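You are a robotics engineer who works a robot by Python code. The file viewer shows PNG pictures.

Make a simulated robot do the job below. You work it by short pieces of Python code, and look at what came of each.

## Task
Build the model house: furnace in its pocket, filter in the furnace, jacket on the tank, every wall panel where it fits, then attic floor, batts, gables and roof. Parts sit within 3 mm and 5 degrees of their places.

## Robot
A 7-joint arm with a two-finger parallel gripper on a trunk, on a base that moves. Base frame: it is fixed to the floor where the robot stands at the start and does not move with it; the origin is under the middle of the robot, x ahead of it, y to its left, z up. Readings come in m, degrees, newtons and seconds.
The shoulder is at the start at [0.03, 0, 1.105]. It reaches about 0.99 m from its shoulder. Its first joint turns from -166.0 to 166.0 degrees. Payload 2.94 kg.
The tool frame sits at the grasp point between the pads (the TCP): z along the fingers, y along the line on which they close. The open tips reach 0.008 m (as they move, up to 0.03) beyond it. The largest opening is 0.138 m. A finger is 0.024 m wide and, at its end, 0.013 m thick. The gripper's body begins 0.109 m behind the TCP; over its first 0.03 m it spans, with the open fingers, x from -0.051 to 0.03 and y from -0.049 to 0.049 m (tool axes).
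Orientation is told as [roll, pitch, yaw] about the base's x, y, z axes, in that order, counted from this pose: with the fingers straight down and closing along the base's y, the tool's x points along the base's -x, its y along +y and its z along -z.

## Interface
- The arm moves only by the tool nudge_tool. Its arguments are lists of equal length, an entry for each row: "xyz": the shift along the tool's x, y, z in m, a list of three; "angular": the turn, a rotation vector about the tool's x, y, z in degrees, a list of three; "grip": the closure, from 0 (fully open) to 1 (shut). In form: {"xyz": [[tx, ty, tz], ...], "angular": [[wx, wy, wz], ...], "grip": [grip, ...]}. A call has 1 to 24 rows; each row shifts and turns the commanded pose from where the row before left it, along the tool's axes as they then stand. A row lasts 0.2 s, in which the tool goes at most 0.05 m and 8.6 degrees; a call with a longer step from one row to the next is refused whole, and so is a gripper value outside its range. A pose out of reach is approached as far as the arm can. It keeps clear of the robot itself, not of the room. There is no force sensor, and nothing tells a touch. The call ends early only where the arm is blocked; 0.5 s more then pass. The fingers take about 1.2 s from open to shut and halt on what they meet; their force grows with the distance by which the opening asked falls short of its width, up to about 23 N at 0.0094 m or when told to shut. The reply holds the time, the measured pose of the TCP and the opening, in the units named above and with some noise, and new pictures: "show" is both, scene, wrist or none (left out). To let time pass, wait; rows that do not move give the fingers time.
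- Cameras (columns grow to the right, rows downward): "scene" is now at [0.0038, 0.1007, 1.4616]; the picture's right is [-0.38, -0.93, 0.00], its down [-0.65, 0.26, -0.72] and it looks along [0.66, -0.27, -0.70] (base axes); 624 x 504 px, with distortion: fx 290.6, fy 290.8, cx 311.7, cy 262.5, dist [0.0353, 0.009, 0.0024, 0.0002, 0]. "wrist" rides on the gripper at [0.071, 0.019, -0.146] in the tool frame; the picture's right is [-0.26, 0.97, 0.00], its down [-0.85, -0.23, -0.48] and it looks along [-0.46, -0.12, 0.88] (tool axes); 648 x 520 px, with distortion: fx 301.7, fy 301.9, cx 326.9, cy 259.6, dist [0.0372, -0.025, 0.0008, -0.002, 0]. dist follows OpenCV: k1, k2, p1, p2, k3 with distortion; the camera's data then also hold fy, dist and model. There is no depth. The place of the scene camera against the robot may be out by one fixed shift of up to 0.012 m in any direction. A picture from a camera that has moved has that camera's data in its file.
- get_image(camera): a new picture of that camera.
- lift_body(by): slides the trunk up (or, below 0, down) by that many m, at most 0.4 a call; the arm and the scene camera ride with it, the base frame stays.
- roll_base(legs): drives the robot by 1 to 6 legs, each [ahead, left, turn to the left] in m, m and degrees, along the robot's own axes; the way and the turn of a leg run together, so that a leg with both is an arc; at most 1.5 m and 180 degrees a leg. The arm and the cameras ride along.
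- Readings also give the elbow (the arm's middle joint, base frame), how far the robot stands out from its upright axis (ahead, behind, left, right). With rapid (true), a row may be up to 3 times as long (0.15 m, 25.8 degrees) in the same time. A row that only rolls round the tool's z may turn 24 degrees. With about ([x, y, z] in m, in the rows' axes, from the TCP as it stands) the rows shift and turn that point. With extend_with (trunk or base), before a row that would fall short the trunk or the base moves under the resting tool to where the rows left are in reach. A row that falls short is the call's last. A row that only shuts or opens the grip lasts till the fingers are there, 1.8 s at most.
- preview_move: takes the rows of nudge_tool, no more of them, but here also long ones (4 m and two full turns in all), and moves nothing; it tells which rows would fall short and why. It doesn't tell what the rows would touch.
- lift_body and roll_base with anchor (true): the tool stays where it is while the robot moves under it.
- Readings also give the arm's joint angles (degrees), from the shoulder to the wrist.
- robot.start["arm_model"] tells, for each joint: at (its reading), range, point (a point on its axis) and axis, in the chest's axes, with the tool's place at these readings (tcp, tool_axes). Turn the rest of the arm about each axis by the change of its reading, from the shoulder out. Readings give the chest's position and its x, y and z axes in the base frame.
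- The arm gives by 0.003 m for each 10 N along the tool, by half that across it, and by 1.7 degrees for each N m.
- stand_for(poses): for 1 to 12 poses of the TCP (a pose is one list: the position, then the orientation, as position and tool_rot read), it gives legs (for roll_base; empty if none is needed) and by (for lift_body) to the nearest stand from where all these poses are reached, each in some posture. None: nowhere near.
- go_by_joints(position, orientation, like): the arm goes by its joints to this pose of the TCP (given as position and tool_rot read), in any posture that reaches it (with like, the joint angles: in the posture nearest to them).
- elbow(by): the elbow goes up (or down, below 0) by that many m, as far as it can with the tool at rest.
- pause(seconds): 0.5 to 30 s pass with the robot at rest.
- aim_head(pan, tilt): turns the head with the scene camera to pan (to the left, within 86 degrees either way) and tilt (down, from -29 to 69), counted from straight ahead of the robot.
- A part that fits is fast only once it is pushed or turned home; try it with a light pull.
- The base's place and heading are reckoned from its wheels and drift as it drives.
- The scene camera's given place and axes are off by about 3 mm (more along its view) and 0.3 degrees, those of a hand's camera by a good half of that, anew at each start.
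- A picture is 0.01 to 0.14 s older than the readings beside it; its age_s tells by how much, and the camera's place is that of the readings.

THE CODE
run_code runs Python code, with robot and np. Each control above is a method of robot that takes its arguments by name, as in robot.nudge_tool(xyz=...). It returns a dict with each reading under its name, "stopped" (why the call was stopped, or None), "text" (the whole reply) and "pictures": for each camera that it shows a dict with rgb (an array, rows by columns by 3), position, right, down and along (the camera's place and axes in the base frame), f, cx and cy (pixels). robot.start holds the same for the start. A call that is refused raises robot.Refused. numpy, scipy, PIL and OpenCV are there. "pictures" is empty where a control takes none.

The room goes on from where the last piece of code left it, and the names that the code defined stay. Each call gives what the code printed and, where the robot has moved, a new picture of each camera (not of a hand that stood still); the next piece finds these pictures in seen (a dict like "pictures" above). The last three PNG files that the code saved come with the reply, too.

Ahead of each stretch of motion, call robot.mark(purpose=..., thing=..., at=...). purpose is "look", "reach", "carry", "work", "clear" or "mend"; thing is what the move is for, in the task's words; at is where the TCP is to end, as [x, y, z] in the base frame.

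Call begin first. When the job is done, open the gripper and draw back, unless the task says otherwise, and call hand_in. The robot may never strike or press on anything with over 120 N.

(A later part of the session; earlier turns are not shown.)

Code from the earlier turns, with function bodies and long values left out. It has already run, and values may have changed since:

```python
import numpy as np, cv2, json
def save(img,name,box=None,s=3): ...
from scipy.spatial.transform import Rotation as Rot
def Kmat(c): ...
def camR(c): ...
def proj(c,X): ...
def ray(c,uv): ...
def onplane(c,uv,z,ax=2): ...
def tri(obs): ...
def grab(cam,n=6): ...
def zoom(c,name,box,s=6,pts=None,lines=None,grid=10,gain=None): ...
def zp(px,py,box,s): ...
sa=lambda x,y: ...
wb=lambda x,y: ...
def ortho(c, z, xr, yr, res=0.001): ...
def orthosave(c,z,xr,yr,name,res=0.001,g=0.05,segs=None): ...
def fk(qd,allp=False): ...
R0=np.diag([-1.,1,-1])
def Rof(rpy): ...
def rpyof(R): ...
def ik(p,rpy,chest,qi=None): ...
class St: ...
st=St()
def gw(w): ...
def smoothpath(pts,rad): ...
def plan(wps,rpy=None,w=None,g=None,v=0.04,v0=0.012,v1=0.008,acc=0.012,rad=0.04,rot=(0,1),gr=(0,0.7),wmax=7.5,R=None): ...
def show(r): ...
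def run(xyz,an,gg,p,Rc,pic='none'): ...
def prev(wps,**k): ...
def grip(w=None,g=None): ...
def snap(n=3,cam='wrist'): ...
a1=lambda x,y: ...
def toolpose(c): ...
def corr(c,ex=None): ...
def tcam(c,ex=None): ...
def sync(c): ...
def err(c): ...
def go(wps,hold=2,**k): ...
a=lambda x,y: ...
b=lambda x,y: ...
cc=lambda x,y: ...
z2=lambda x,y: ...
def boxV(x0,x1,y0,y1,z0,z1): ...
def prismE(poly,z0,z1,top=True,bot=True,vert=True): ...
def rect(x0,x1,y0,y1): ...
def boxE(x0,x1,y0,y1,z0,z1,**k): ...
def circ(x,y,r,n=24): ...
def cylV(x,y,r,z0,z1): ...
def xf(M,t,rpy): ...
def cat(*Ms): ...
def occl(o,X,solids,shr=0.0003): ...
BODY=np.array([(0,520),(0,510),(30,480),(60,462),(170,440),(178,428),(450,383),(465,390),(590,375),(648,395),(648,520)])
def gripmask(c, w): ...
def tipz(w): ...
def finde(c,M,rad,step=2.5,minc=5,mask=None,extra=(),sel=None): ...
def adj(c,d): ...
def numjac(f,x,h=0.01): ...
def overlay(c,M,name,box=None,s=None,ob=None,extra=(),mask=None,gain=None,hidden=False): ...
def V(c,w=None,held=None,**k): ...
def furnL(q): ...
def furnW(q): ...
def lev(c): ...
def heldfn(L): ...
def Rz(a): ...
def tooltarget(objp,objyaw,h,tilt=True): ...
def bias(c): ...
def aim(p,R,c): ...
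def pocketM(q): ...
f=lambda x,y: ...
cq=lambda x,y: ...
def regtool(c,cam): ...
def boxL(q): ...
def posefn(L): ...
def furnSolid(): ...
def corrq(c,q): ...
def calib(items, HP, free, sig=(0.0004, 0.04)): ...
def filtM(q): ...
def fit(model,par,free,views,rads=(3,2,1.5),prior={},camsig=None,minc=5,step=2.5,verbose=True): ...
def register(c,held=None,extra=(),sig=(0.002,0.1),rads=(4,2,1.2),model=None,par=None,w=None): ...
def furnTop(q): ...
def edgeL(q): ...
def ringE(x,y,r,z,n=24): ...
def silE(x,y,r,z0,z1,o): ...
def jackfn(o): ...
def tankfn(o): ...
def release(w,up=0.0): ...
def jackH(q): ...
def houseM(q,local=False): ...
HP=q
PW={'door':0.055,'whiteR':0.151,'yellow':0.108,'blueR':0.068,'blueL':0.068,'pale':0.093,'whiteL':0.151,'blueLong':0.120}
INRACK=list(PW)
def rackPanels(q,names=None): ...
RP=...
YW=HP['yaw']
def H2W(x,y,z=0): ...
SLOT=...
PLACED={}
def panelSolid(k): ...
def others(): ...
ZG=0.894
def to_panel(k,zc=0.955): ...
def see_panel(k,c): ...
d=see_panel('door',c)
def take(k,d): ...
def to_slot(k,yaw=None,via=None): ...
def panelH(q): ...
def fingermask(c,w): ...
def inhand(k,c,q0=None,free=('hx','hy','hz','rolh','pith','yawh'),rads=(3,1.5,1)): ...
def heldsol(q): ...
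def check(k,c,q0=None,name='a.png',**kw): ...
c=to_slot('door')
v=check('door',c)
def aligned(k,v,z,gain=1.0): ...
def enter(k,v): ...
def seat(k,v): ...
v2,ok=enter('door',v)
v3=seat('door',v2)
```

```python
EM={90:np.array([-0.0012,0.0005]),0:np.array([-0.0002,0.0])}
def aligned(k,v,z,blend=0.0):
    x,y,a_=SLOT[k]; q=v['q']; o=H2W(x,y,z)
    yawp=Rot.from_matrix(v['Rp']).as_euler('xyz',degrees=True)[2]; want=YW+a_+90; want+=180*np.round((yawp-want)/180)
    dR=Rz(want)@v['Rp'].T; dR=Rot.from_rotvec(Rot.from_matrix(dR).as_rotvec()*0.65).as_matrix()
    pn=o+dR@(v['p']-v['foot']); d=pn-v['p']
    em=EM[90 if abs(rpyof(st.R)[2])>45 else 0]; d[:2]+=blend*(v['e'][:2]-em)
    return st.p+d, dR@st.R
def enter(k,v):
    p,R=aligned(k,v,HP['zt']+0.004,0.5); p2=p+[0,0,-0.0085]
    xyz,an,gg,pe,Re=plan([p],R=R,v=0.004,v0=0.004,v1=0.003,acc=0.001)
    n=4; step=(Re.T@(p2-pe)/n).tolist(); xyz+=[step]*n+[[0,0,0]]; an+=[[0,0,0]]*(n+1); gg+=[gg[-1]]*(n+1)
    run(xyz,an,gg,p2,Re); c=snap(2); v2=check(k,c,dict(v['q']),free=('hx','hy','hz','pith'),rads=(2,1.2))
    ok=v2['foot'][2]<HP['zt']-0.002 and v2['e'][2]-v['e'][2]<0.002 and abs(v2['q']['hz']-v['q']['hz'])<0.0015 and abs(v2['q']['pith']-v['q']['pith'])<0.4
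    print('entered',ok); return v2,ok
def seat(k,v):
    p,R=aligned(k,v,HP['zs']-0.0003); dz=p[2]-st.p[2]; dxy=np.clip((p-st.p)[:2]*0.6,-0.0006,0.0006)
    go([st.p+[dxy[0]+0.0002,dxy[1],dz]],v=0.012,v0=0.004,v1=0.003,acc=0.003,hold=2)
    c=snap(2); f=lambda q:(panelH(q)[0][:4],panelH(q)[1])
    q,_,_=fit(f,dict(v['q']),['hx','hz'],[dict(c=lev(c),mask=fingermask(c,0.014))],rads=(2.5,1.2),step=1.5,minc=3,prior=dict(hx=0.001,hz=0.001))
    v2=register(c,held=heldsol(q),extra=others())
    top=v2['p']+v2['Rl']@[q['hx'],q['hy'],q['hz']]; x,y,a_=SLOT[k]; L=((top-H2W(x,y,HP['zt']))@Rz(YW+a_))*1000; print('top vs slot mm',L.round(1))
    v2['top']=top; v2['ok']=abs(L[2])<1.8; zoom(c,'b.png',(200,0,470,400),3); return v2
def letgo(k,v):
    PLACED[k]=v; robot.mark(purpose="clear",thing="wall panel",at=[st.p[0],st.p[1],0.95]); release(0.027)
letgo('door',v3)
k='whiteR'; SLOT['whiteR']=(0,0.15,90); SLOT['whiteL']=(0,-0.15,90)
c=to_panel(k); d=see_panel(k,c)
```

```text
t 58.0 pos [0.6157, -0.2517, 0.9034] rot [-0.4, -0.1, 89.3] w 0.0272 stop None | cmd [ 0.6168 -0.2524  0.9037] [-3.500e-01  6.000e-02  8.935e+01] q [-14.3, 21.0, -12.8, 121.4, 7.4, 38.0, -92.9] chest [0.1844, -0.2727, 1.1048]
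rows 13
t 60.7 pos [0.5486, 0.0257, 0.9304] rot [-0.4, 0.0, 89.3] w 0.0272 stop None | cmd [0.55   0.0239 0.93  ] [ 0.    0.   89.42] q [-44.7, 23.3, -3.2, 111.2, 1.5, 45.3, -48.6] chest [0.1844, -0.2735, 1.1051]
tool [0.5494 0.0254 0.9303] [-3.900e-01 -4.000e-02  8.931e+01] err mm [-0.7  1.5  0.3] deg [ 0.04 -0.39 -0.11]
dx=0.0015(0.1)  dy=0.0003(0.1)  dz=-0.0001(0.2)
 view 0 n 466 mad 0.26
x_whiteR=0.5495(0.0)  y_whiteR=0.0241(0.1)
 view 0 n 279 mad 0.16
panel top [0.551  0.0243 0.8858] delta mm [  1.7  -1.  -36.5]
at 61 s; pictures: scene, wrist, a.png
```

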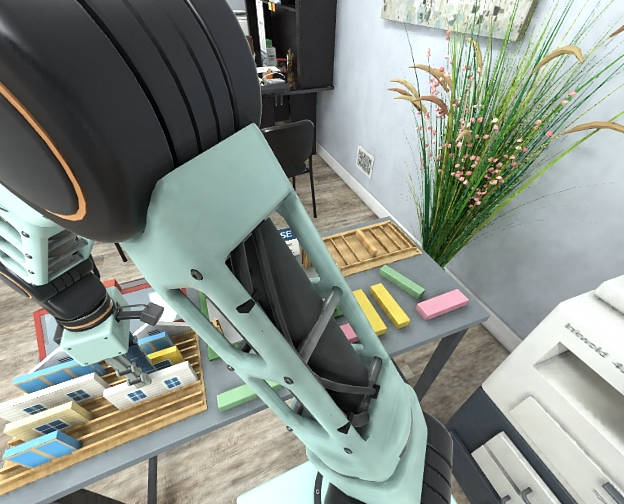

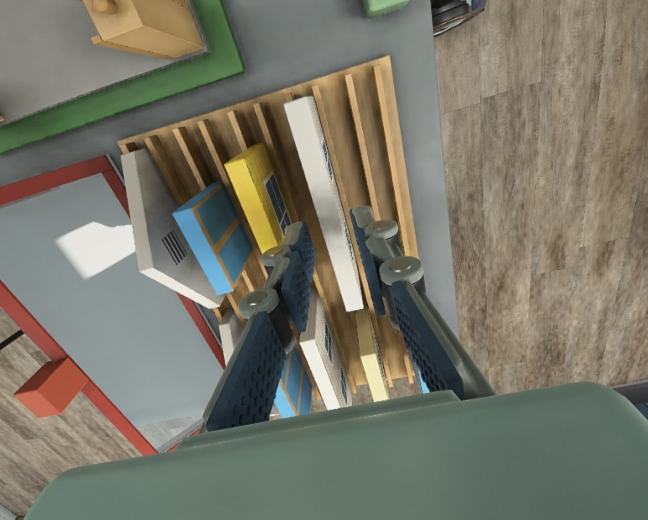

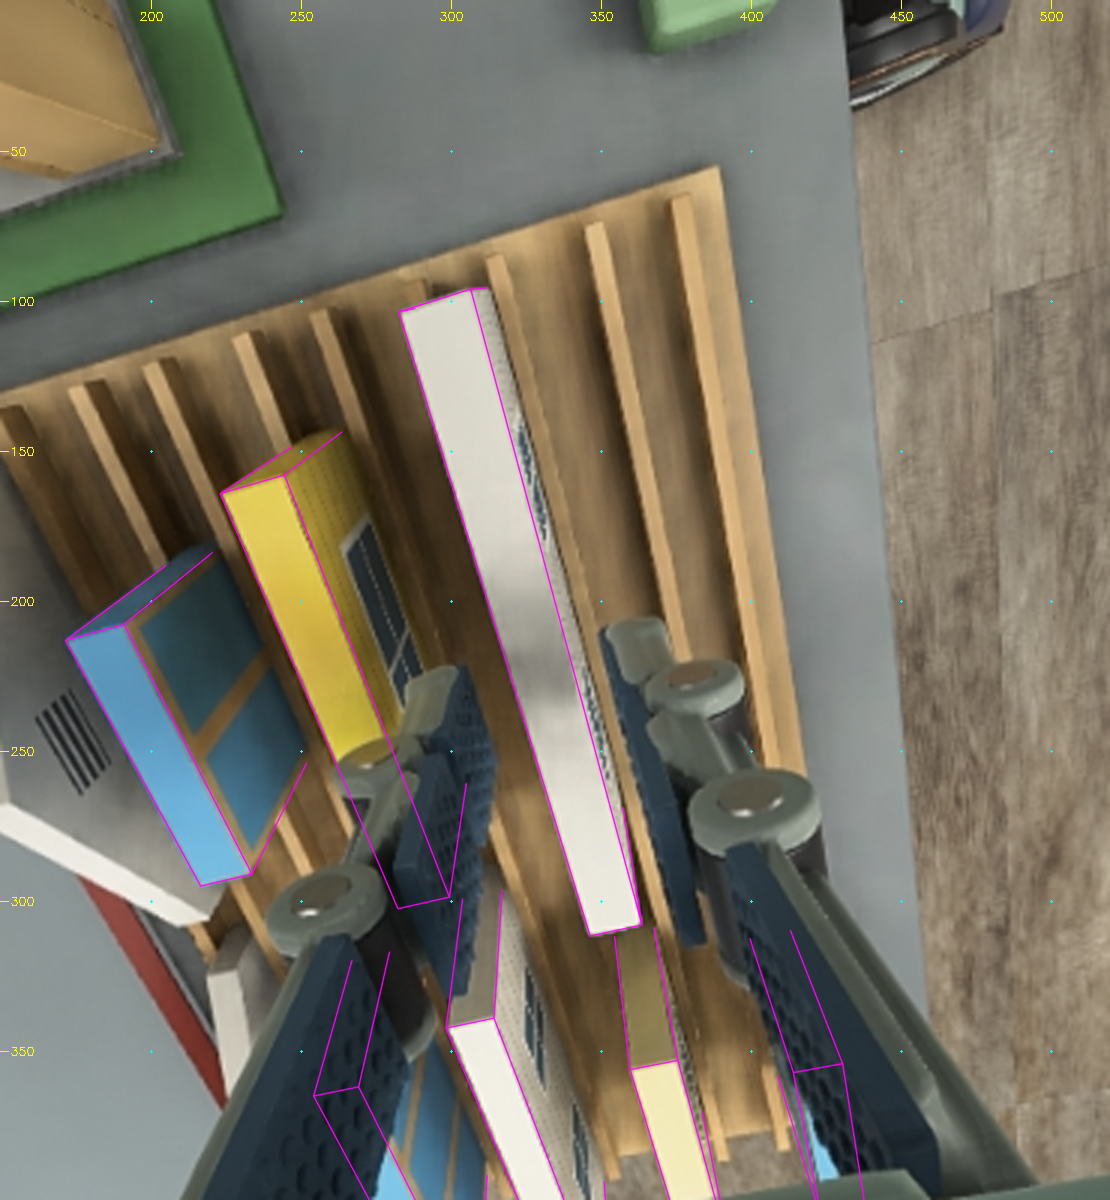

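```python
def to_slot(k,via=None):
    x,y,a_=SLOT[k]; p=H2W(x,y); yaw=(90 if a_==0 else 0)+YW
    robot.mark(purpose="carry",thing="wall panel",at=[p[0],p[1],0.906])
    p[:2]-=EM[90 if a_==0 else 0]
    go([[st.p[0],st.p[1],1.018]]+(via or [])+[[p[0],p[1],1.018],[p[0],p[1],0.996]],rpy=[0,0,yaw],rad=[0.03]+[0.05]*len(via or [])+[0.016],v=0.042,v0=0.008,v1=0.004,acc=0.01,rot=(rot0(p),0.93),wmax=8.3,hold=3)
    return snap(4)
def rot0(p):
    L=1.018-st.p[2]+np.hypot(*(p[:2]-st.p[:2]))+0.022-0.02
    return 0.092/L
d[:2]*=0.8
cg=take(k,d)
c=to_slot(k); v=check(k,c); zoom(c,'b.png',(250,60,400,380),4)
```

```text
rows 6
t 62.0 pos [0.5505, 0.024, 0.8948] rot [-0.3, 0.0, 89.3] w 0.0272 stop None | cmd [0.5514 0.0231 0.8935] [ 0.    0.   89.42] q [-43.9, 27.1, -2.8, 112.3, 1.6, 40.3, -49.1] chest [0.1845, -0.2734, 1.1051]
t 62.8 pos [0.551, 0.0238, 0.8946] rot [-0.1, -0.3, 89.4] w 0.0139 stop None | cmd [0.5514 0.0231 0.8935] [ 0.    0.   89.42] q [-43.5, 27.2, -2.6, 112.2, 1.9, 40.5, -49.6] chest [0.1845, -0.2735, 1.1051]
rows 28
t 68.9 pos [0.7048, -0.1103, 0.9951] rot [-0.1, -0.2, -0.4] w 0.0139 stop None | cmd [ 0.7045 -0.1112  0.996 ] [ 0.    0.   -0.58] q [-35.1, 28.6, -22.5, 92.3, 11.9, 61.3, 9.7] chest [0.1845, -0.2734, 1.1048]
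hx=0.0001(0.1)  hy=-0.0003(0.1)  hz=-0.0085(0.3)  rolh=0.40(0.07)  pith=0.35(0.11)  yawh=-0.21(0.06)
 view 0 n 266 mad 0.14
 view 0 n 1404 mad 0.15 [1.8 0.3 0.4] [ 0.02 -0.03  0.02]
 tool [ 0.7053 -0.1113  0.9965] [-0.01 -0.2  -0.36] vs cmd mm [ 0.7 -0.1  0.5] [-0.01 -0.2   0.22]
 foot ends (across,along,z) mm [[0.2, -0.9, 908.3], [0.2, -0.9, 907.9]] top [-4.000e-01 -1.100e+00  9.881e+02]
at 69 s; pictures: scene, wrist, a.png, b.png
```

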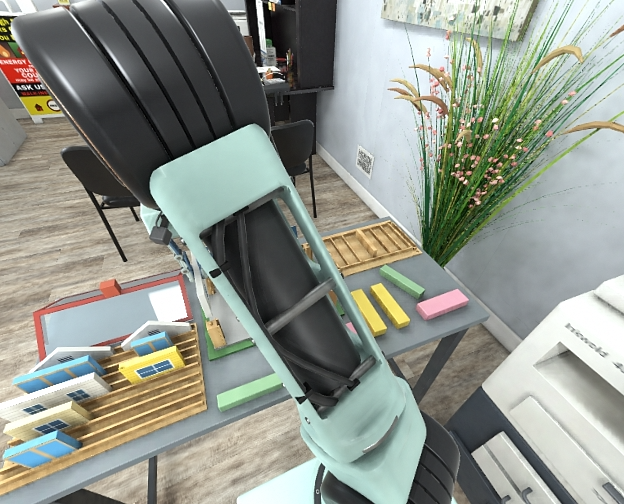

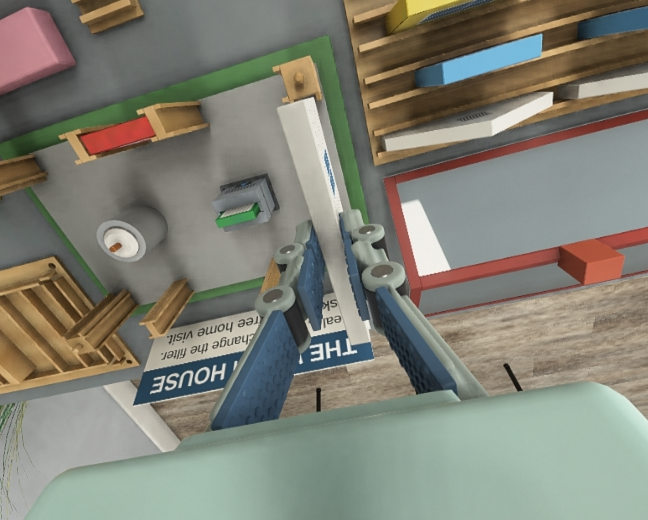

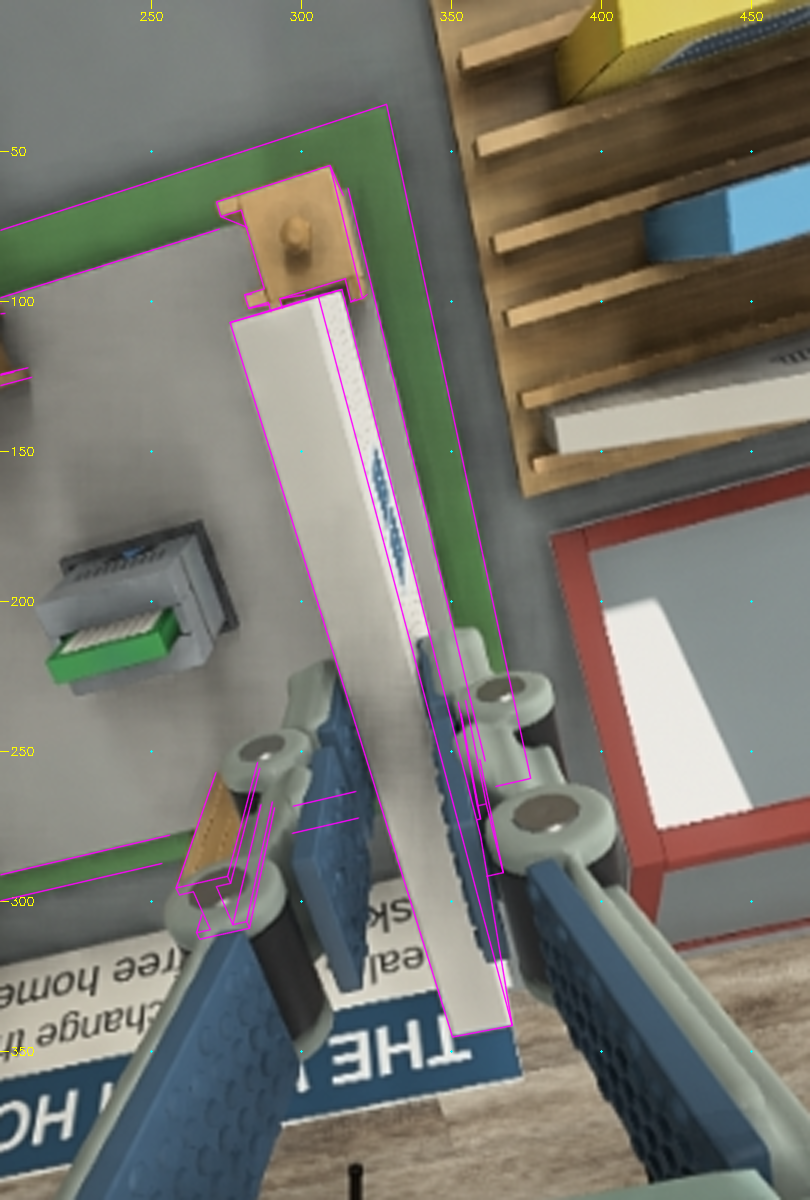

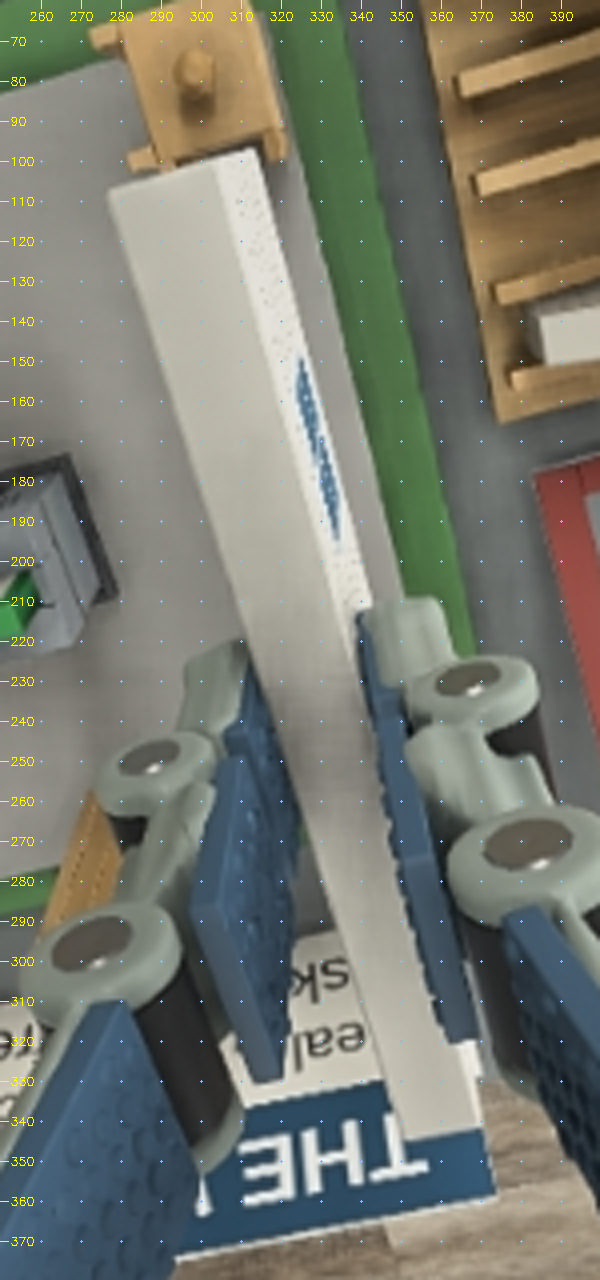

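```python
v2,ok=enter(k,v)
if ok: v3=seat(k,v2)
```

```text
t 70.4 pos [0.7027, -0.1106, 0.983] rot [-0.1, -0.2, -0.4] w 0.0139 stop None | cmd [ 0.704  -0.111   0.9813] [-0.25 -0.1  -0.59] q [-35.0, 29.3, -22.2, 93.5, 12.2, 59.4, 9.5] chest [0.1845, -0.2734, 1.1048]
hx=0.0001(0.1)  hy=-0.0003(0.1)  hz=-0.0086(0.3)  pith=0.43(0.10)
 view 0 n 269 mad 0.18
 view 0 n 1407 mad 0.15 [-0.5 -0.   0.6] [ 0.06 -0.01  0.06]
 tool [ 0.7042 -0.1107  0.9828] [-0.01 -0.23 -0.34] vs cmd mm [0.3 0.3 1.5] [ 0.24 -0.14  0.24]
 foot ends (across,along,z) mm [[0.7, 0.2, 894.4], [0.8, 0.2, 893.9]] top [ 2.000e-01 -1.000e-01  9.741e+02]
entered True
rows 12
t 72.9 pos [0.7046, -0.1112, 0.9068] rot [-0.1, -0.3, -0.5] w 0.0139 stop None | cmd [ 0.7042 -0.1112  0.9042] [-0.25 -0.1  -0.59] q [-34.4, 35.7, -21.5, 97.5, 16.1, 49.7, 6.6] chest [0.1853, -0.2732, 1.1051]
hx=0.0003(0.1)  hz=-0.0087(0.2)
 view 0 n 201 mad 0.16
 view 0 n 1512 mad 0.15 [-1.  -0.6  0. ] [ 0.04 -0.06  0.04]
 tool [ 0.7041 -0.1117  0.9063] [ 0.03 -0.28 -0.43] vs cmd mm [-0.1 -0.5  2.1] [ 0.28 -0.19  0.16]
top vs slot mm [-0.8 -0.1 -0.3]
at 73 s; pictures: scene, wrist, a.png, b.png
```

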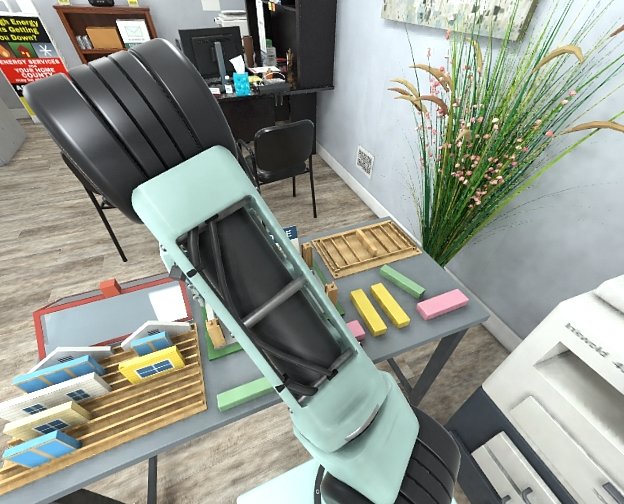

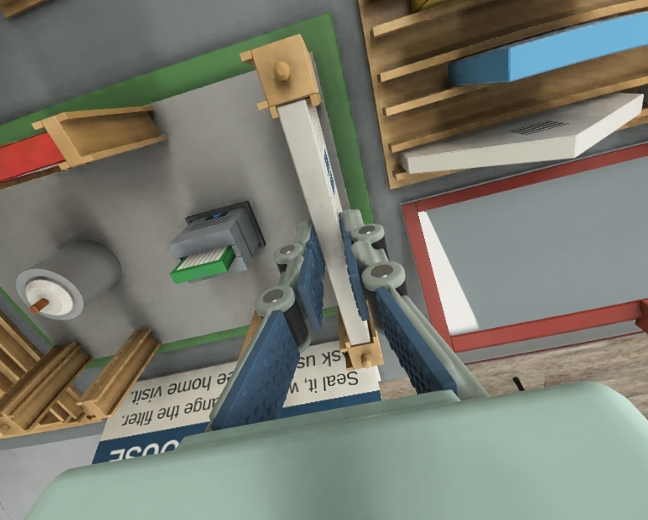

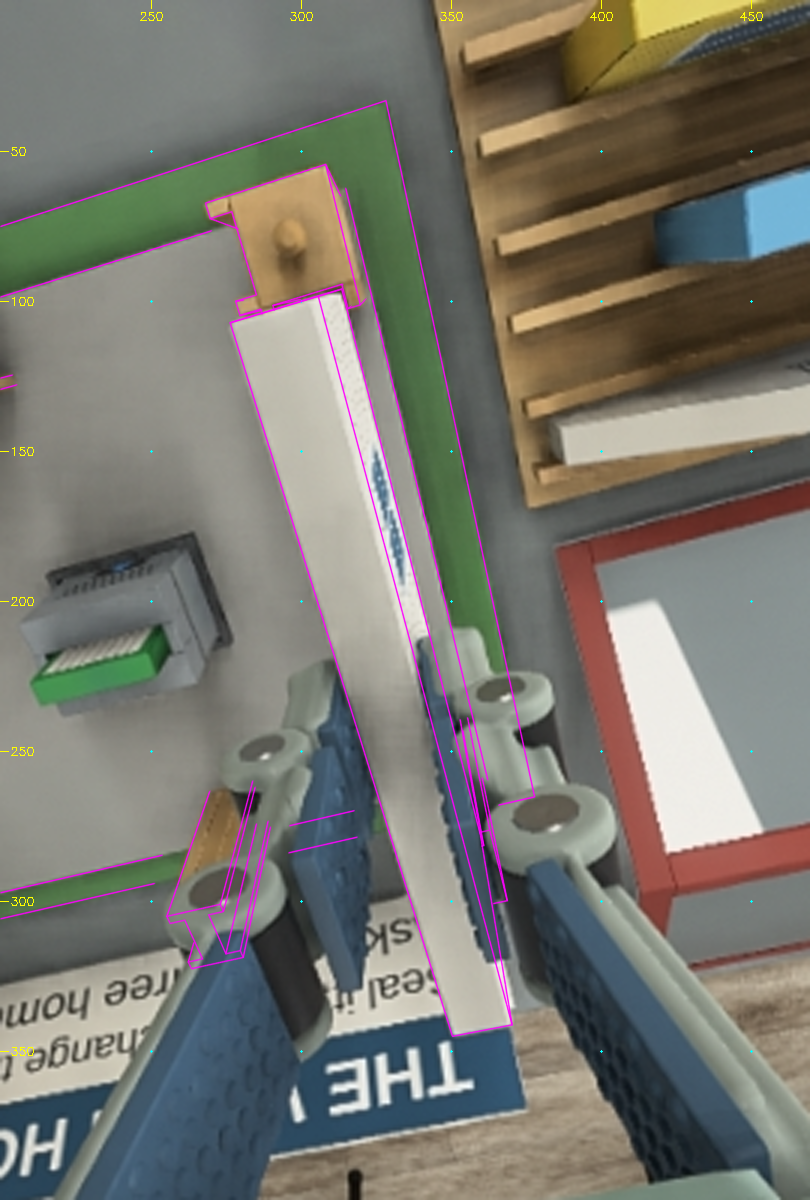

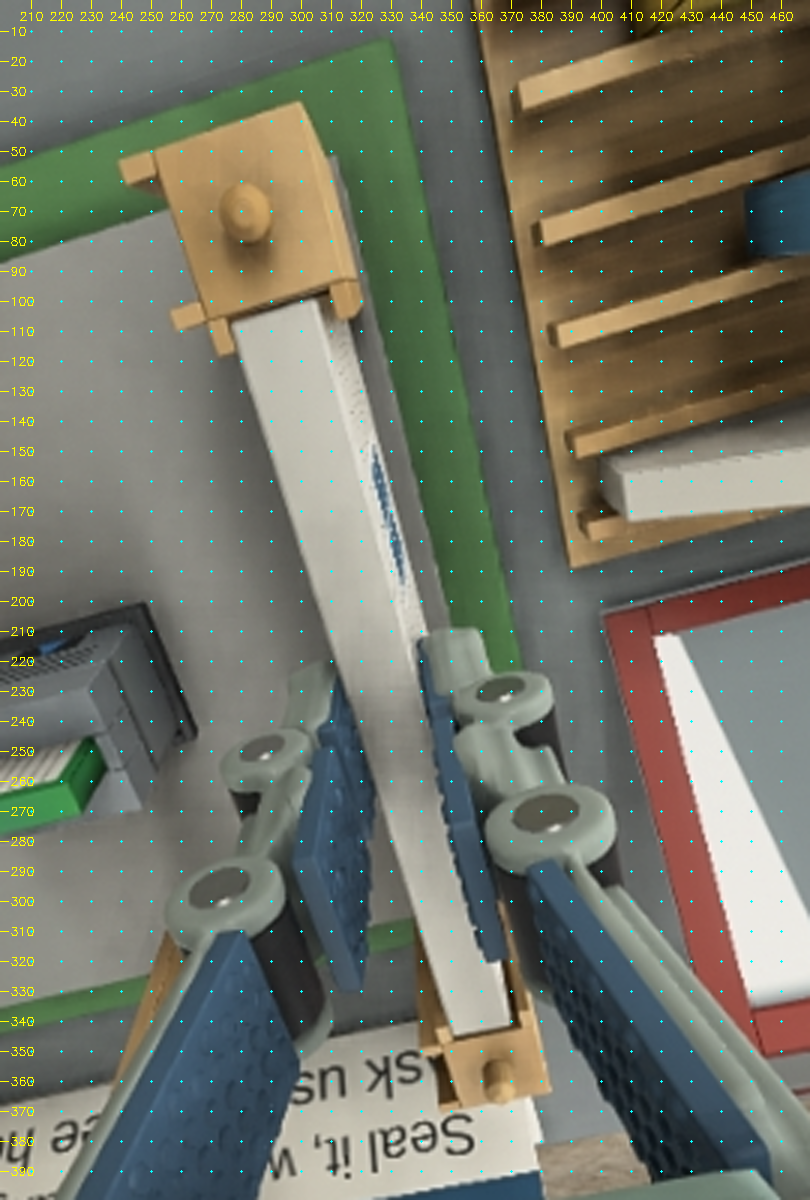

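```python
def aligned(k,v,z,blend=0.0):
    x,y,a_=SLOT[k]; q=v['q']; o=H2W(x,y,z)
    yawp=Rot.from_matrix(v['Rp']).as_euler('xyz',degrees=True)[2]; want=YW+a_+90; want+=180*np.round((yawp-want)/180)
    rv=np.degrees(Rot.from_matrix(Rz(want)@v['Rp'].T).as_rotvec()); rv=np.where(np.abs(rv)>[0.75,0.75,0.3],rv*0.8,0)
    dR=Rot.from_rotvec(np.radians(rv)).as_matrix()
    pn=o+dR@(v['p']-v['foot']); d=pn-v['p']
    em=EM[90 if abs(rpyof(st.R)[2])>45 else 0]; d[:2]+=blend*(v['e'][:2]-em)
    return st.p+d, dR@st.R
EM[0]=np.array([0.0001,0.0])
def to_panel(k,zc=0.955):
    x,y=RP['x_'+k],RP['y_'+k]
    robot.mark(purpose="reach",thing="wall panel",at=[x,y,ZG])
    x+=0.0015; y-=0.0006
    go([[st.p[0],st.p[1],zc],[x,y,zc],[x,y,0.93]],rpy=[0,0,90+YW],w=0.027,rad=[0.025,0.024],rot=(0.13,0.93),gr=(0.2,0.8),v=0.048,v0=0.01,v1=0.006,wmax=8.5)
    c=snap(3); err(c); return c
def fetch(k):
    c=to_panel(k); d=see_panel(k,c); PICK[k]=c
    assert np.abs(d[:2]).max()<0.0035 and abs(d[2]+0.036)<0.004
    d[:2]*=0.8; take(k,d); c=to_slot(k); return check(k,c)
PICK={}
letgo(k,v3)
k='yellow'; v=fetch(k)
```

```text
t 73.6 pos [0.7044, -0.1116, 0.9052] rot [-0.1, -0.2, -0.5] w 0.0273 stop None | cmd [ 0.7042 -0.1112  0.9042] [-0.25 -0.1  -0.59] q [-34.4, 35.7, -21.5, 97.6, 16.1, 49.6, 6.5] chest [0.1854, -0.2733, 1.105]
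rows 23
t 78.2 pos [0.5969, 0.024, 0.9309] rot [-0.3, 0.2, 89.4] w 0.0273 stop None | cmd [0.597 0.023 0.93 ] [ 0.    0.   89.42] q [-39.0, 27.8, -1.2, 103.4, 0.4, 48.8, -51.8] chest [0.1854, -0.2733, 1.1053]
tool [0.5972 0.0249 0.9324] [-0.16  0.12 89.36] err mm [0.2 1.9 2.4] deg [-0.12 -0.16 -0.06]
dx=0.0010(0.1)  dy=0.0014(0.1)  dz=0.0018(0.3)
 view 0 n 286 mad 0.35
x_yellow=0.5954(0.1)  y_yellow=0.0238(0.1)
 view 0 n 197 mad 0.22
panel top [0.5963 0.0251 0.8877] delta mm [ -0.9   0.3 -36.7]
rows 6
t 79.6 pos [0.5956, 0.023, 0.894] rot [-0.3, 0.2, 89.4] w 0.0273 stop None | cmd [0.5963 0.0232 0.8933] [ 0.    0.   89.42] q [-38.8, 31.3, -0.9, 105.0, 0.3, 43.8, -51.6] chest [0.1854, -0.2733, 1.1053]
t 80.3 pos [0.5955, 0.023, 0.8939] rot [-0.2, 0.2, 89.4] w 0.0139 stop None | cmd [0.5963 0.0232 0.8933] [ 0.    0.   89.42] q [-38.8, 31.3, -0.9, 105.0, 0.3, 43.7, -51.6] chest [0.1854, -0.2732, 1.1053]
rows 19
t 84.2 pos [0.6146, -0.3442, 0.9962] rot [-0.3, 0.2, 89.4] w 0.0139 stop None | cmd [ 0.6157 -0.3448  0.996 ] [ 0.    0.   89.42] q [-6.0, 12.1, -17.7, 115.5, 4.4, 52.8, -103.4] chest [0.1848, -0.2727, 1.1063]
hx=0.0006(0.1)  hy=0.0000(0.1)  hz=-0.0086(0.6)  rolh=-0.84(0.10)  pith=-0.10(0.14)  yawh=0.05(0.08)
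 view 0 n 202 mad 0.17
 view 0 n 784 mad 0.21 [-1.  -0.1 -0.3] [ 0.02  0.13 -0.02]
 tool [ 0.6137 -0.3444  0.9951] [-0.09  0.14 89.47] vs cmd mm [-2.   0.4 -0.9] [-0.14 -0.09  0.05]
 foot ends (across,along,z) mm [[0.6, 0.4, 906.6], [0.4, 0.4, 906.5]] top [-8.000e-01  5.000e-01  9.865e+02]
at 84 s; pictures: scene, wrist, a.png
```

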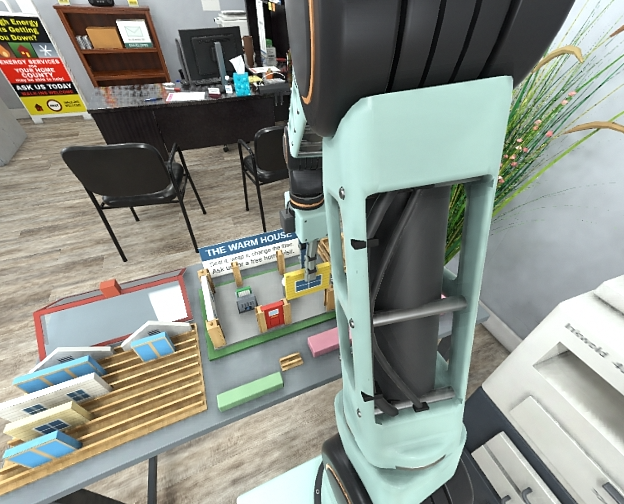

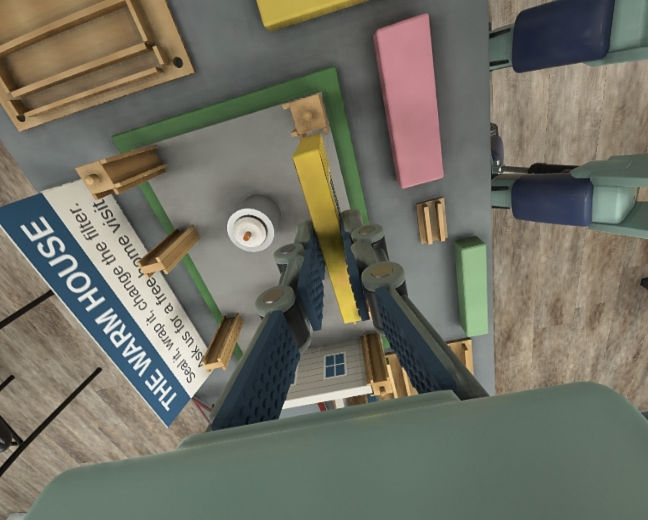

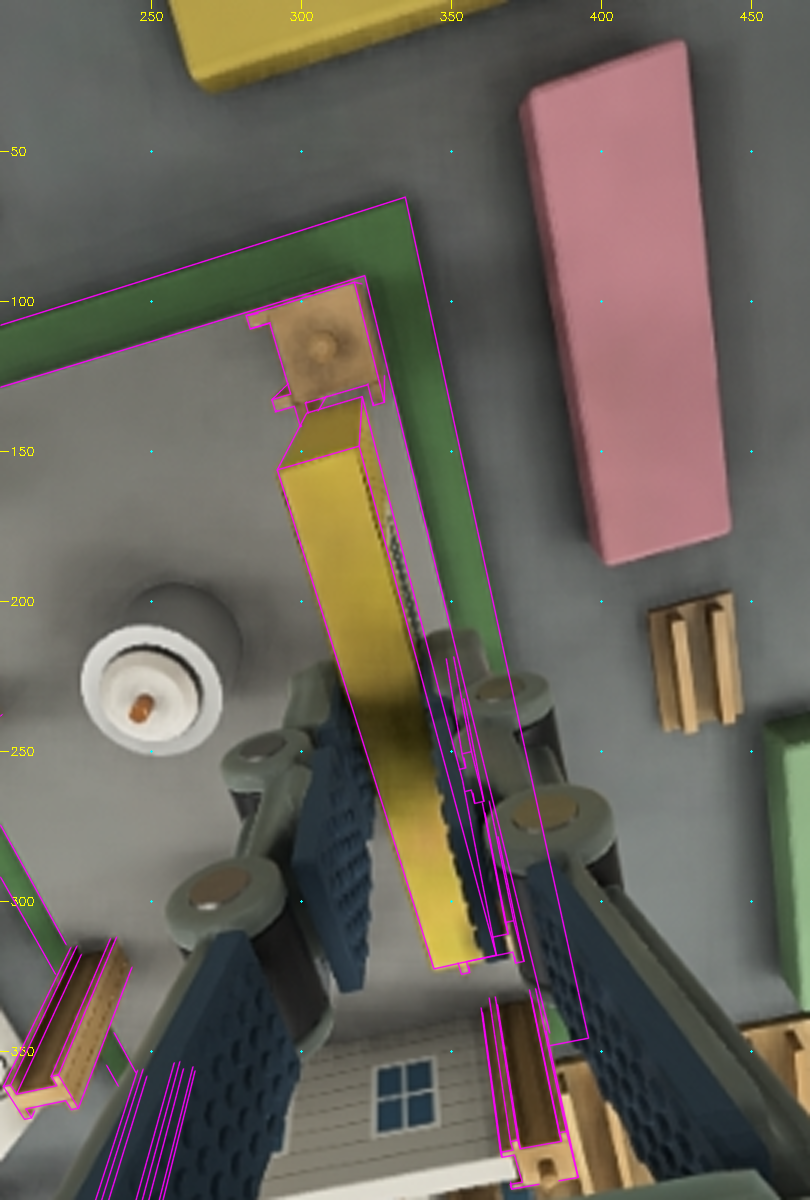

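```python
c=v['raw']
zoom(c,'a.png',(280,110,350,220),11,gain=0.8)
overlay(lev(c),panelH(v['q']),'b.png',(280,110,350,220),11,gain=0.8)
q=inhand(k,c,dict(v['q'],rolh=0.4,hy=-0.0003),rads=(1,0.8))
overlay(lev(c),panelH(q),'c.png',(280,110,350,220),11,gain=0.8)
```

```text
hx=0.0005(0.1)  hy=0.0001(0.1)  hz=-0.0083(0.5)  rolh=0.27(0.25)  pith=-0.10(0.15)  yawh=0.09(0.08)
 view 0 n 159 mad 0.14
at 84 s; pictures: a.png, b.png, c.png
```

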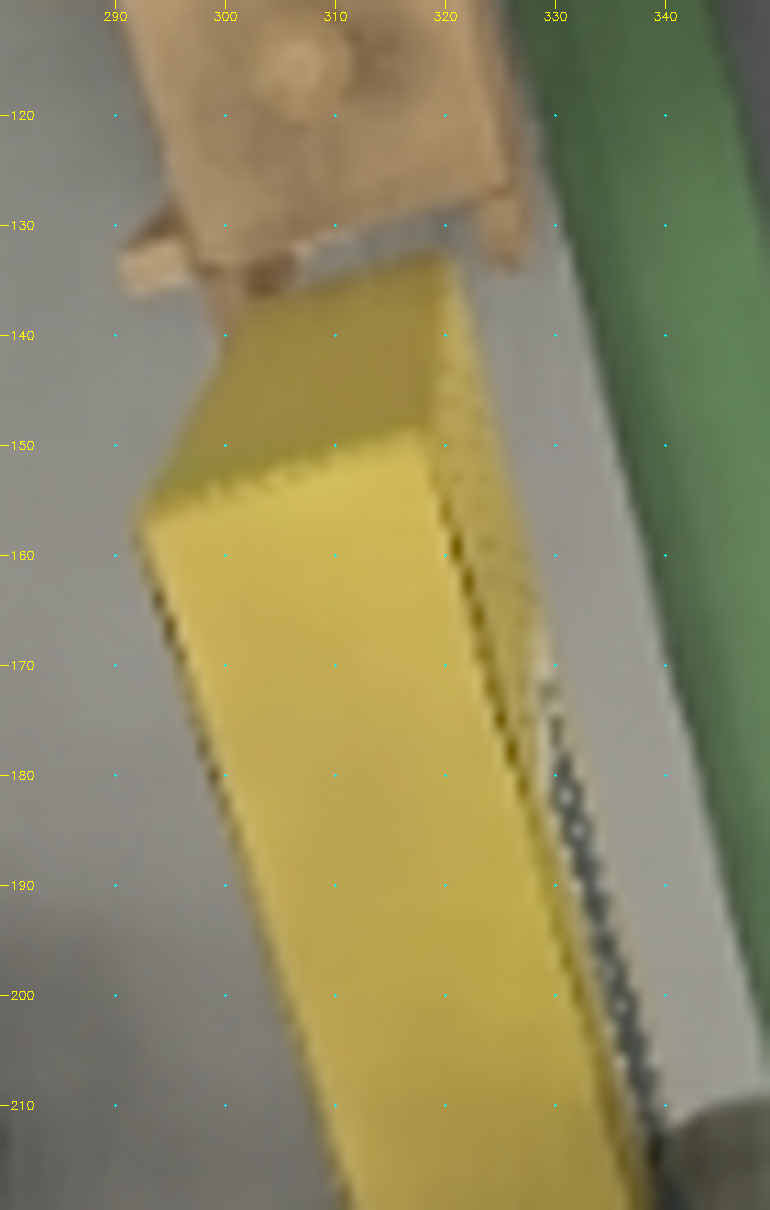

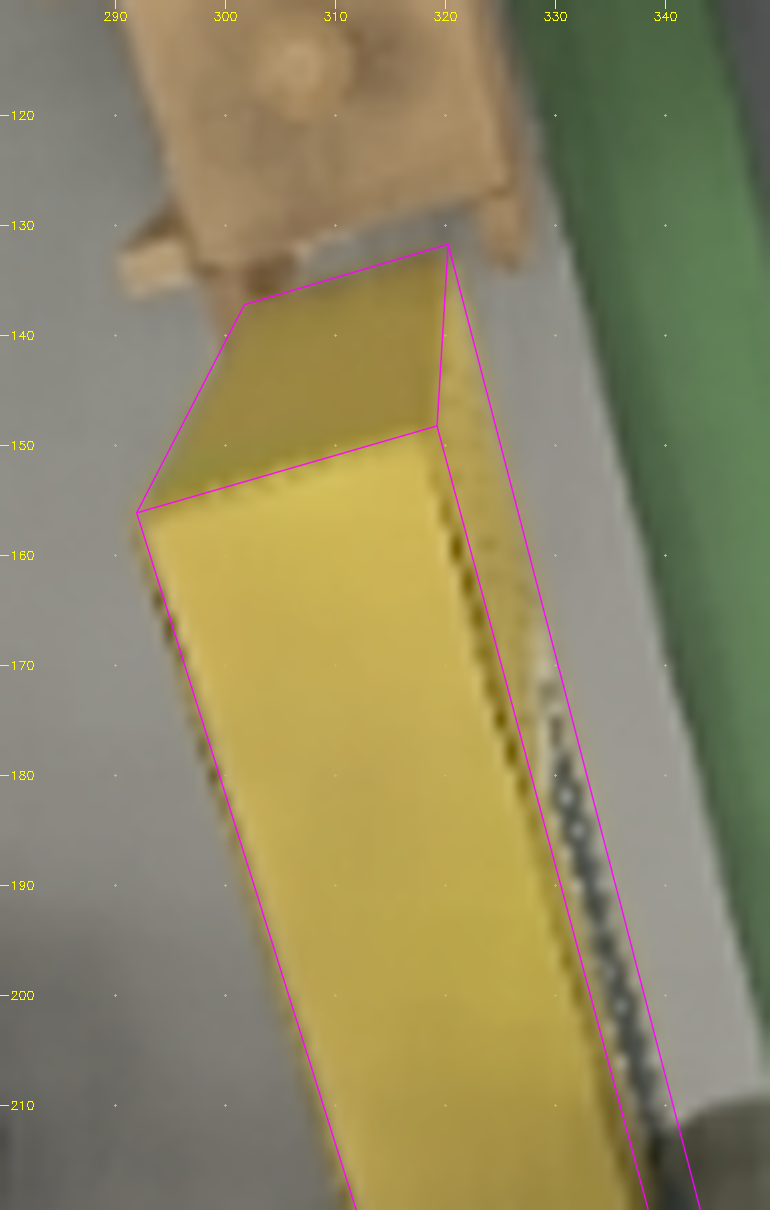

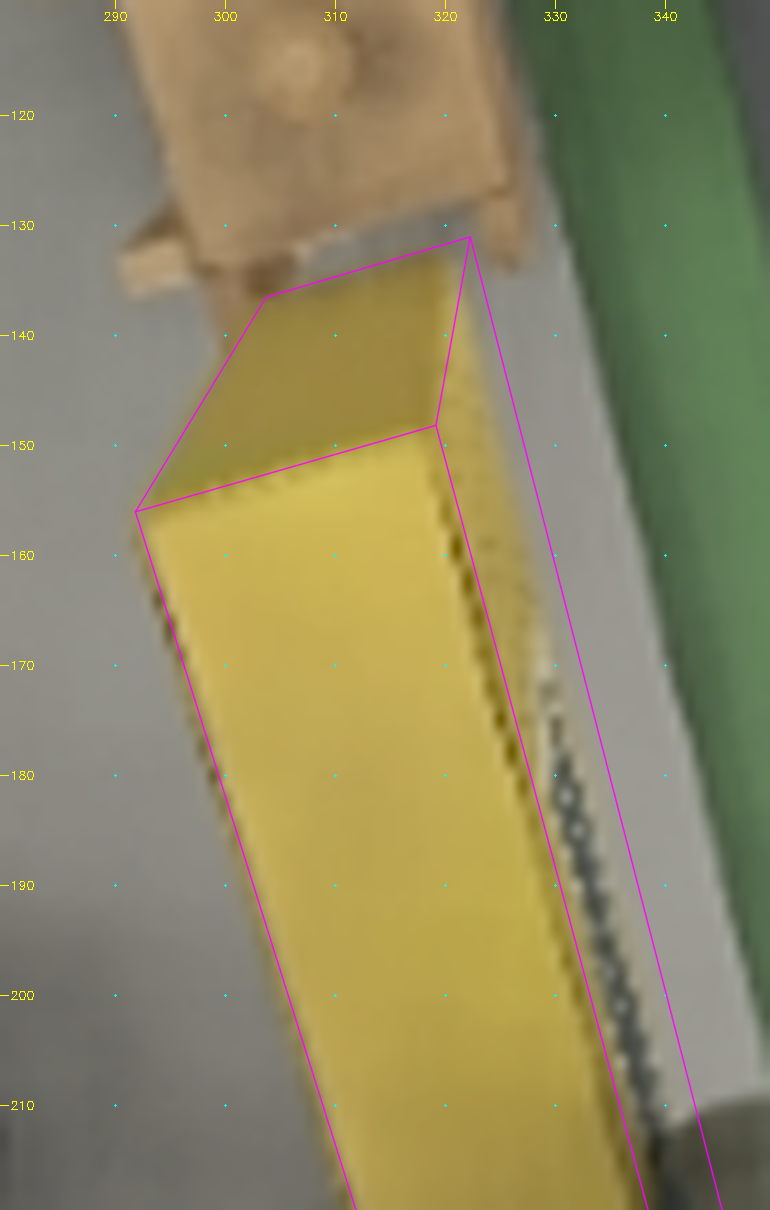

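```python
def aligned(k,v,z,blend=0.0):
    x,y,a_=SLOT[k]; q=v['q']; o=H2W(x,y,z)
    yawp=Rot.from_matrix(v['Rp']).as_euler('xyz',degrees=True)[2]; want=YW+a_+90; want+=180*np.round((yawp-want)/180)
    rv=np.degrees(Rot.from_matrix(Rz(want)@v['Rp'].T).as_rotvec()); assert np.abs(rv).max()<1.3, rv
    rv=np.array([0,0,rv[2]*0.8 if abs(rv[2])>0.3 else 0]); dR=Rot.from_rotvec(np.radians(rv)).as_matrix()
    ref=v['foot'] if z>0.85 else 0.5*(v['foot']+v['top'])-[0,0,0.04]
    d=o+dR@(v['p']-ref)-v['p']
    em=EM[90 if abs(rpyof(st.R)[2])>45 else 0]; d[:2]+=blend*(v['e'][:2]-em)
    return st.p+d, dR@st.R
EM[90]=np.array([-0.0014,0.0004])
v2,ok=enter(k,v)
if ok: v3=seat(k,v2)
```

```text
t 85.7 pos [0.6146, -0.3456, 0.9823] rot [-0.2, 0.2, 89.4] w 0.0139 stop None | cmd [ 0.6149 -0.3452  0.9828] [ 0.    0.   89.42] q [-5.6, 13.2, -17.6, 116.4, 4.9, 50.9, -104.0] chest [0.1848, -0.2727, 1.1063]
hx=0.0007(0.1)  hy=-0.0000(0.1)  hz=-0.0091(0.6)  pith=0.01(0.15)
 view 0 n 199 mad 0.17
 view 0 n 817 mad 0.21 [-0.6  0.4 -0.2] [0.1  0.06 0.08]
 tool [ 0.6133 -0.3456  0.9832] [-3.000e-02  1.300e-01  8.943e+01] vs cmd mm [-1.6 -0.3  0.4] [-0.13 -0.02  0.01]
 foot ends (across,along,z) mm [[0.1, -0.8, 894.3], [0.0, -0.8, 894.0]] top [-1.100e+00 -6.000e-01  9.741e+02]
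entered True
rows 12
t 88.2 pos [0.6151, -0.3438, 0.9047] rot [-0.3, 0.2, 89.4] w 0.0139 stop None | cmd [ 0.6154 -0.3448  0.9057] [ 0.    0.   89.42] q [-3.3, 21.5, -15.2, 120.5, 8.6, 38.9, -107.0] chest [0.1847, -0.2727, 1.1063]
hx=0.0006(0.1)  hz=-0.0081(0.3)
 view 0 n 127 mad 0.18
 view 0 n 1049 mad 0.22 [ 0.1  0.6 -0.1] [ 0.03  0.07 -0.  ]
 tool [ 0.6136 -0.3443  0.9055] [-8.000e-02  1.500e-01  8.944e+01] vs cmd mm [-1.8  0.5 -0.2] [-0.15 -0.08  0.02]
top vs slot mm [-0.8  0.6 -0.4]
at 88 s; pictures: scene, wrist, a.png, b.png
```

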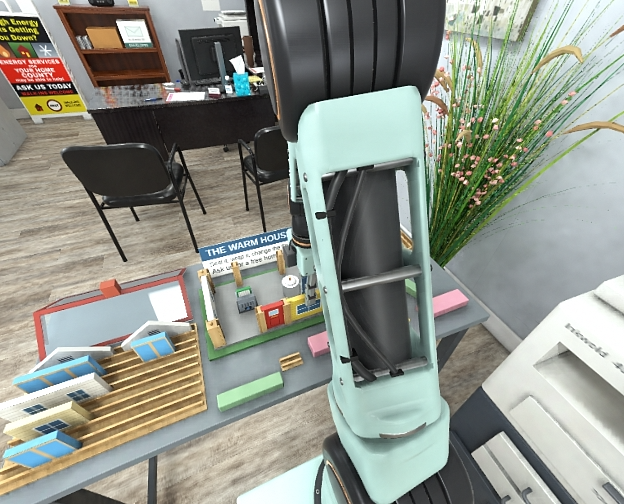

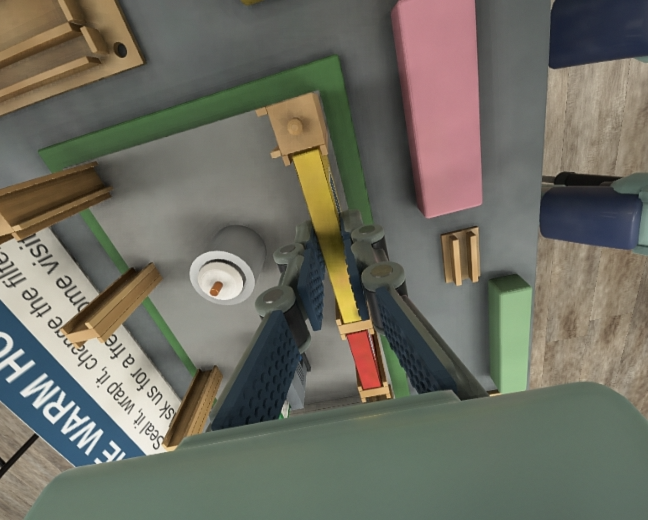

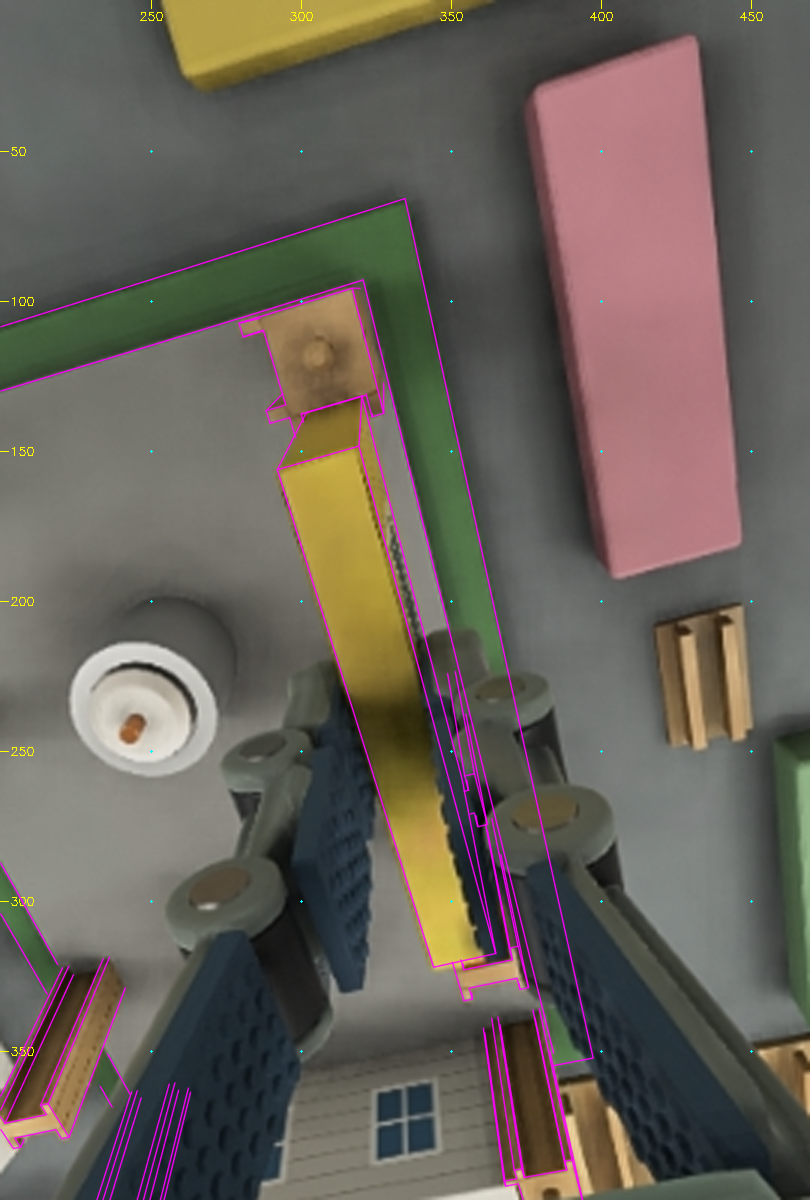

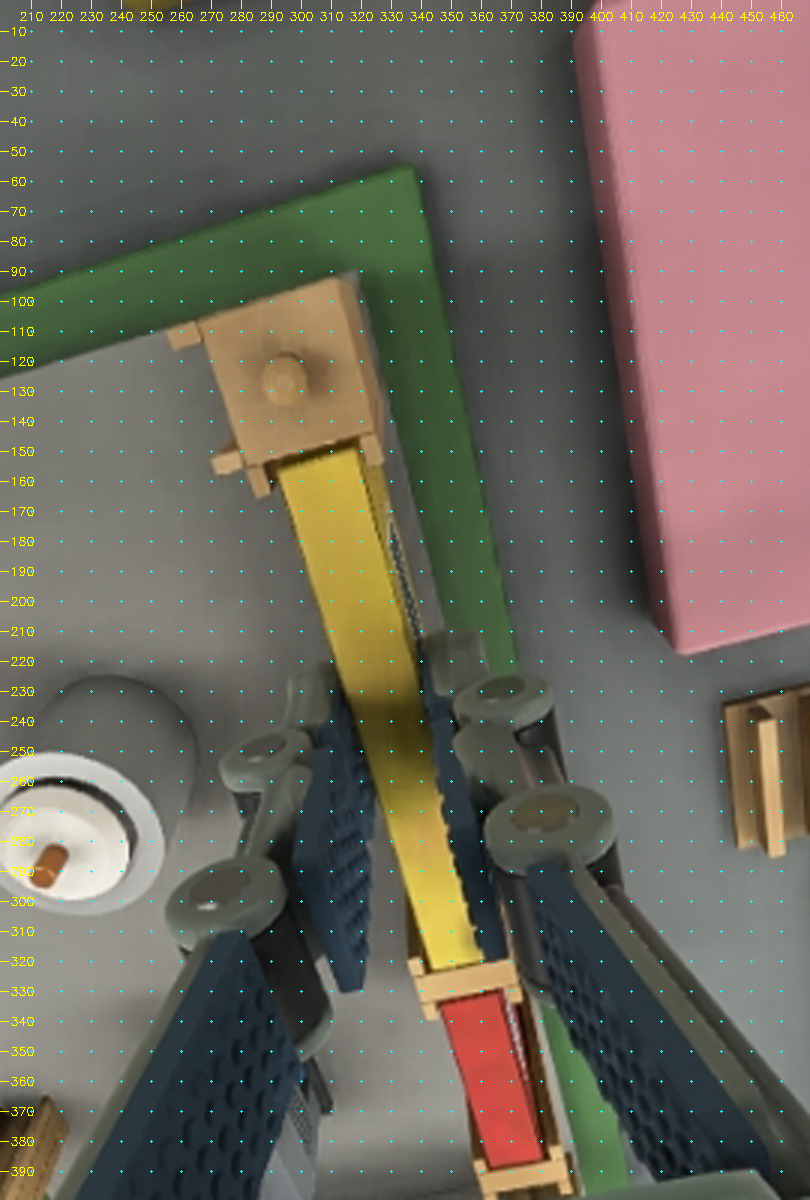

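```python
letgo(k,v3)
k='blueR'; v=fetch(k)
overlay(lev(v['raw']),panelH(v['q']),'b.png',(280,130,370,310),6,gain=0.8)
```

```text
t 88.8 pos [0.6151, -0.3439, 0.9047] rot [-0.3, 0.2, 89.4] w 0.0271 stop None | cmd [ 0.6154 -0.3448  0.9057] [ 0.    0.   89.42] q [-3.3, 21.4, -15.2, 120.5, 8.6, 38.9, -107.0] chest [0.1847, -0.2727, 1.1063]
rows 15
t 91.9 pos [0.6423, 0.0245, 0.9315] rot [-0.2, 0.2, 89.4] w 0.0271 stop None | cmd [0.643  0.0226 0.93  ] [ 0.    0.   89.42] q [-39.5, 32.8, -6.2, 94.9, 4.0, 52.6, -57.6] chest [0.1856, -0.2721, 1.1044]
tool [0.6421 0.0234 0.9308] [2.00e-02 1.80e-01 8.94e+01] err mm [-0.9  0.8  0.8] deg [-0.18  0.03 -0.02]
dx=-0.0002(0.1)  dy=-0.0001(0.2)  dz=0.0000(0.2)
 view 0 n 210 mad 0.22
x_blueR=0.6415(0.1)  y_blueR=0.0235(0.1)
 view 0 n 148 mad 0.22
panel top [0.6413 0.0233 0.8859] delta mm [ -0.8  -0.1 -36.9]
rows 6
t 93.3 pos [0.642, 0.0226, 0.8933] rot [-0.2, 0.2, 89.4] w 0.0271 stop None | cmd [0.6423 0.0225 0.8931] [ 0.    0.   89.42] q [-39.1, 35.9, -5.6, 96.5, 4.1, 47.8, -57.7] chest [0.1856, -0.2721, 1.1044]
t 94.1 pos [0.6421, 0.0226, 0.8932] rot [-0.2, 0.2, 89.4] w 0.0139 stop None | cmd [0.6423 0.0225 0.8931] [ 0.    0.   89.42] q [-39.1, 35.9, -5.6, 96.5, 4.1, 47.8, -57.7] chest [0.1856, -0.2721, 1.1044]
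rows 20
t 98.2 pos [0.79, -0.3647, 0.9982] rot [-0.2, 0.2, 89.4] w 0.0139 stop None | cmd [ 0.7906 -0.3665  0.996 ] [ 0.    0.   89.42] q [1.0, 37.5, -12.7, 75.4, 8.2, 67.8, -103.7] chest [0.1857, -0.2721, 1.1046]
hx=0.0002(0.2)  hy=-0.0003(0.1)  hz=-0.0083(0.5)  rolh=-0.29(0.11)  pith=-0.12(0.14)  yawh=0.10(0.15)
 view 0 n 142 mad 0.17
 view 0 n 864 mad 0.16 [-0.9 -0.3 -0.5] [ 0.01  0.04 -0.01]
 tool [ 0.7876 -0.3655  0.9974] [-0.1   0.14 89.42] vs cmd mm [-3.   1.   1.4] [-0.14 -0.1   0.  ]
 foot ends (across,along,z) mm [[-0.7, 0.7, 909.1], [-0.8, 0.7, 909.1]] top [-1.300e+00  7.000e-01  9.891e+02]
at 98 s; pictures: scene, wrist, a.png, b.png
```

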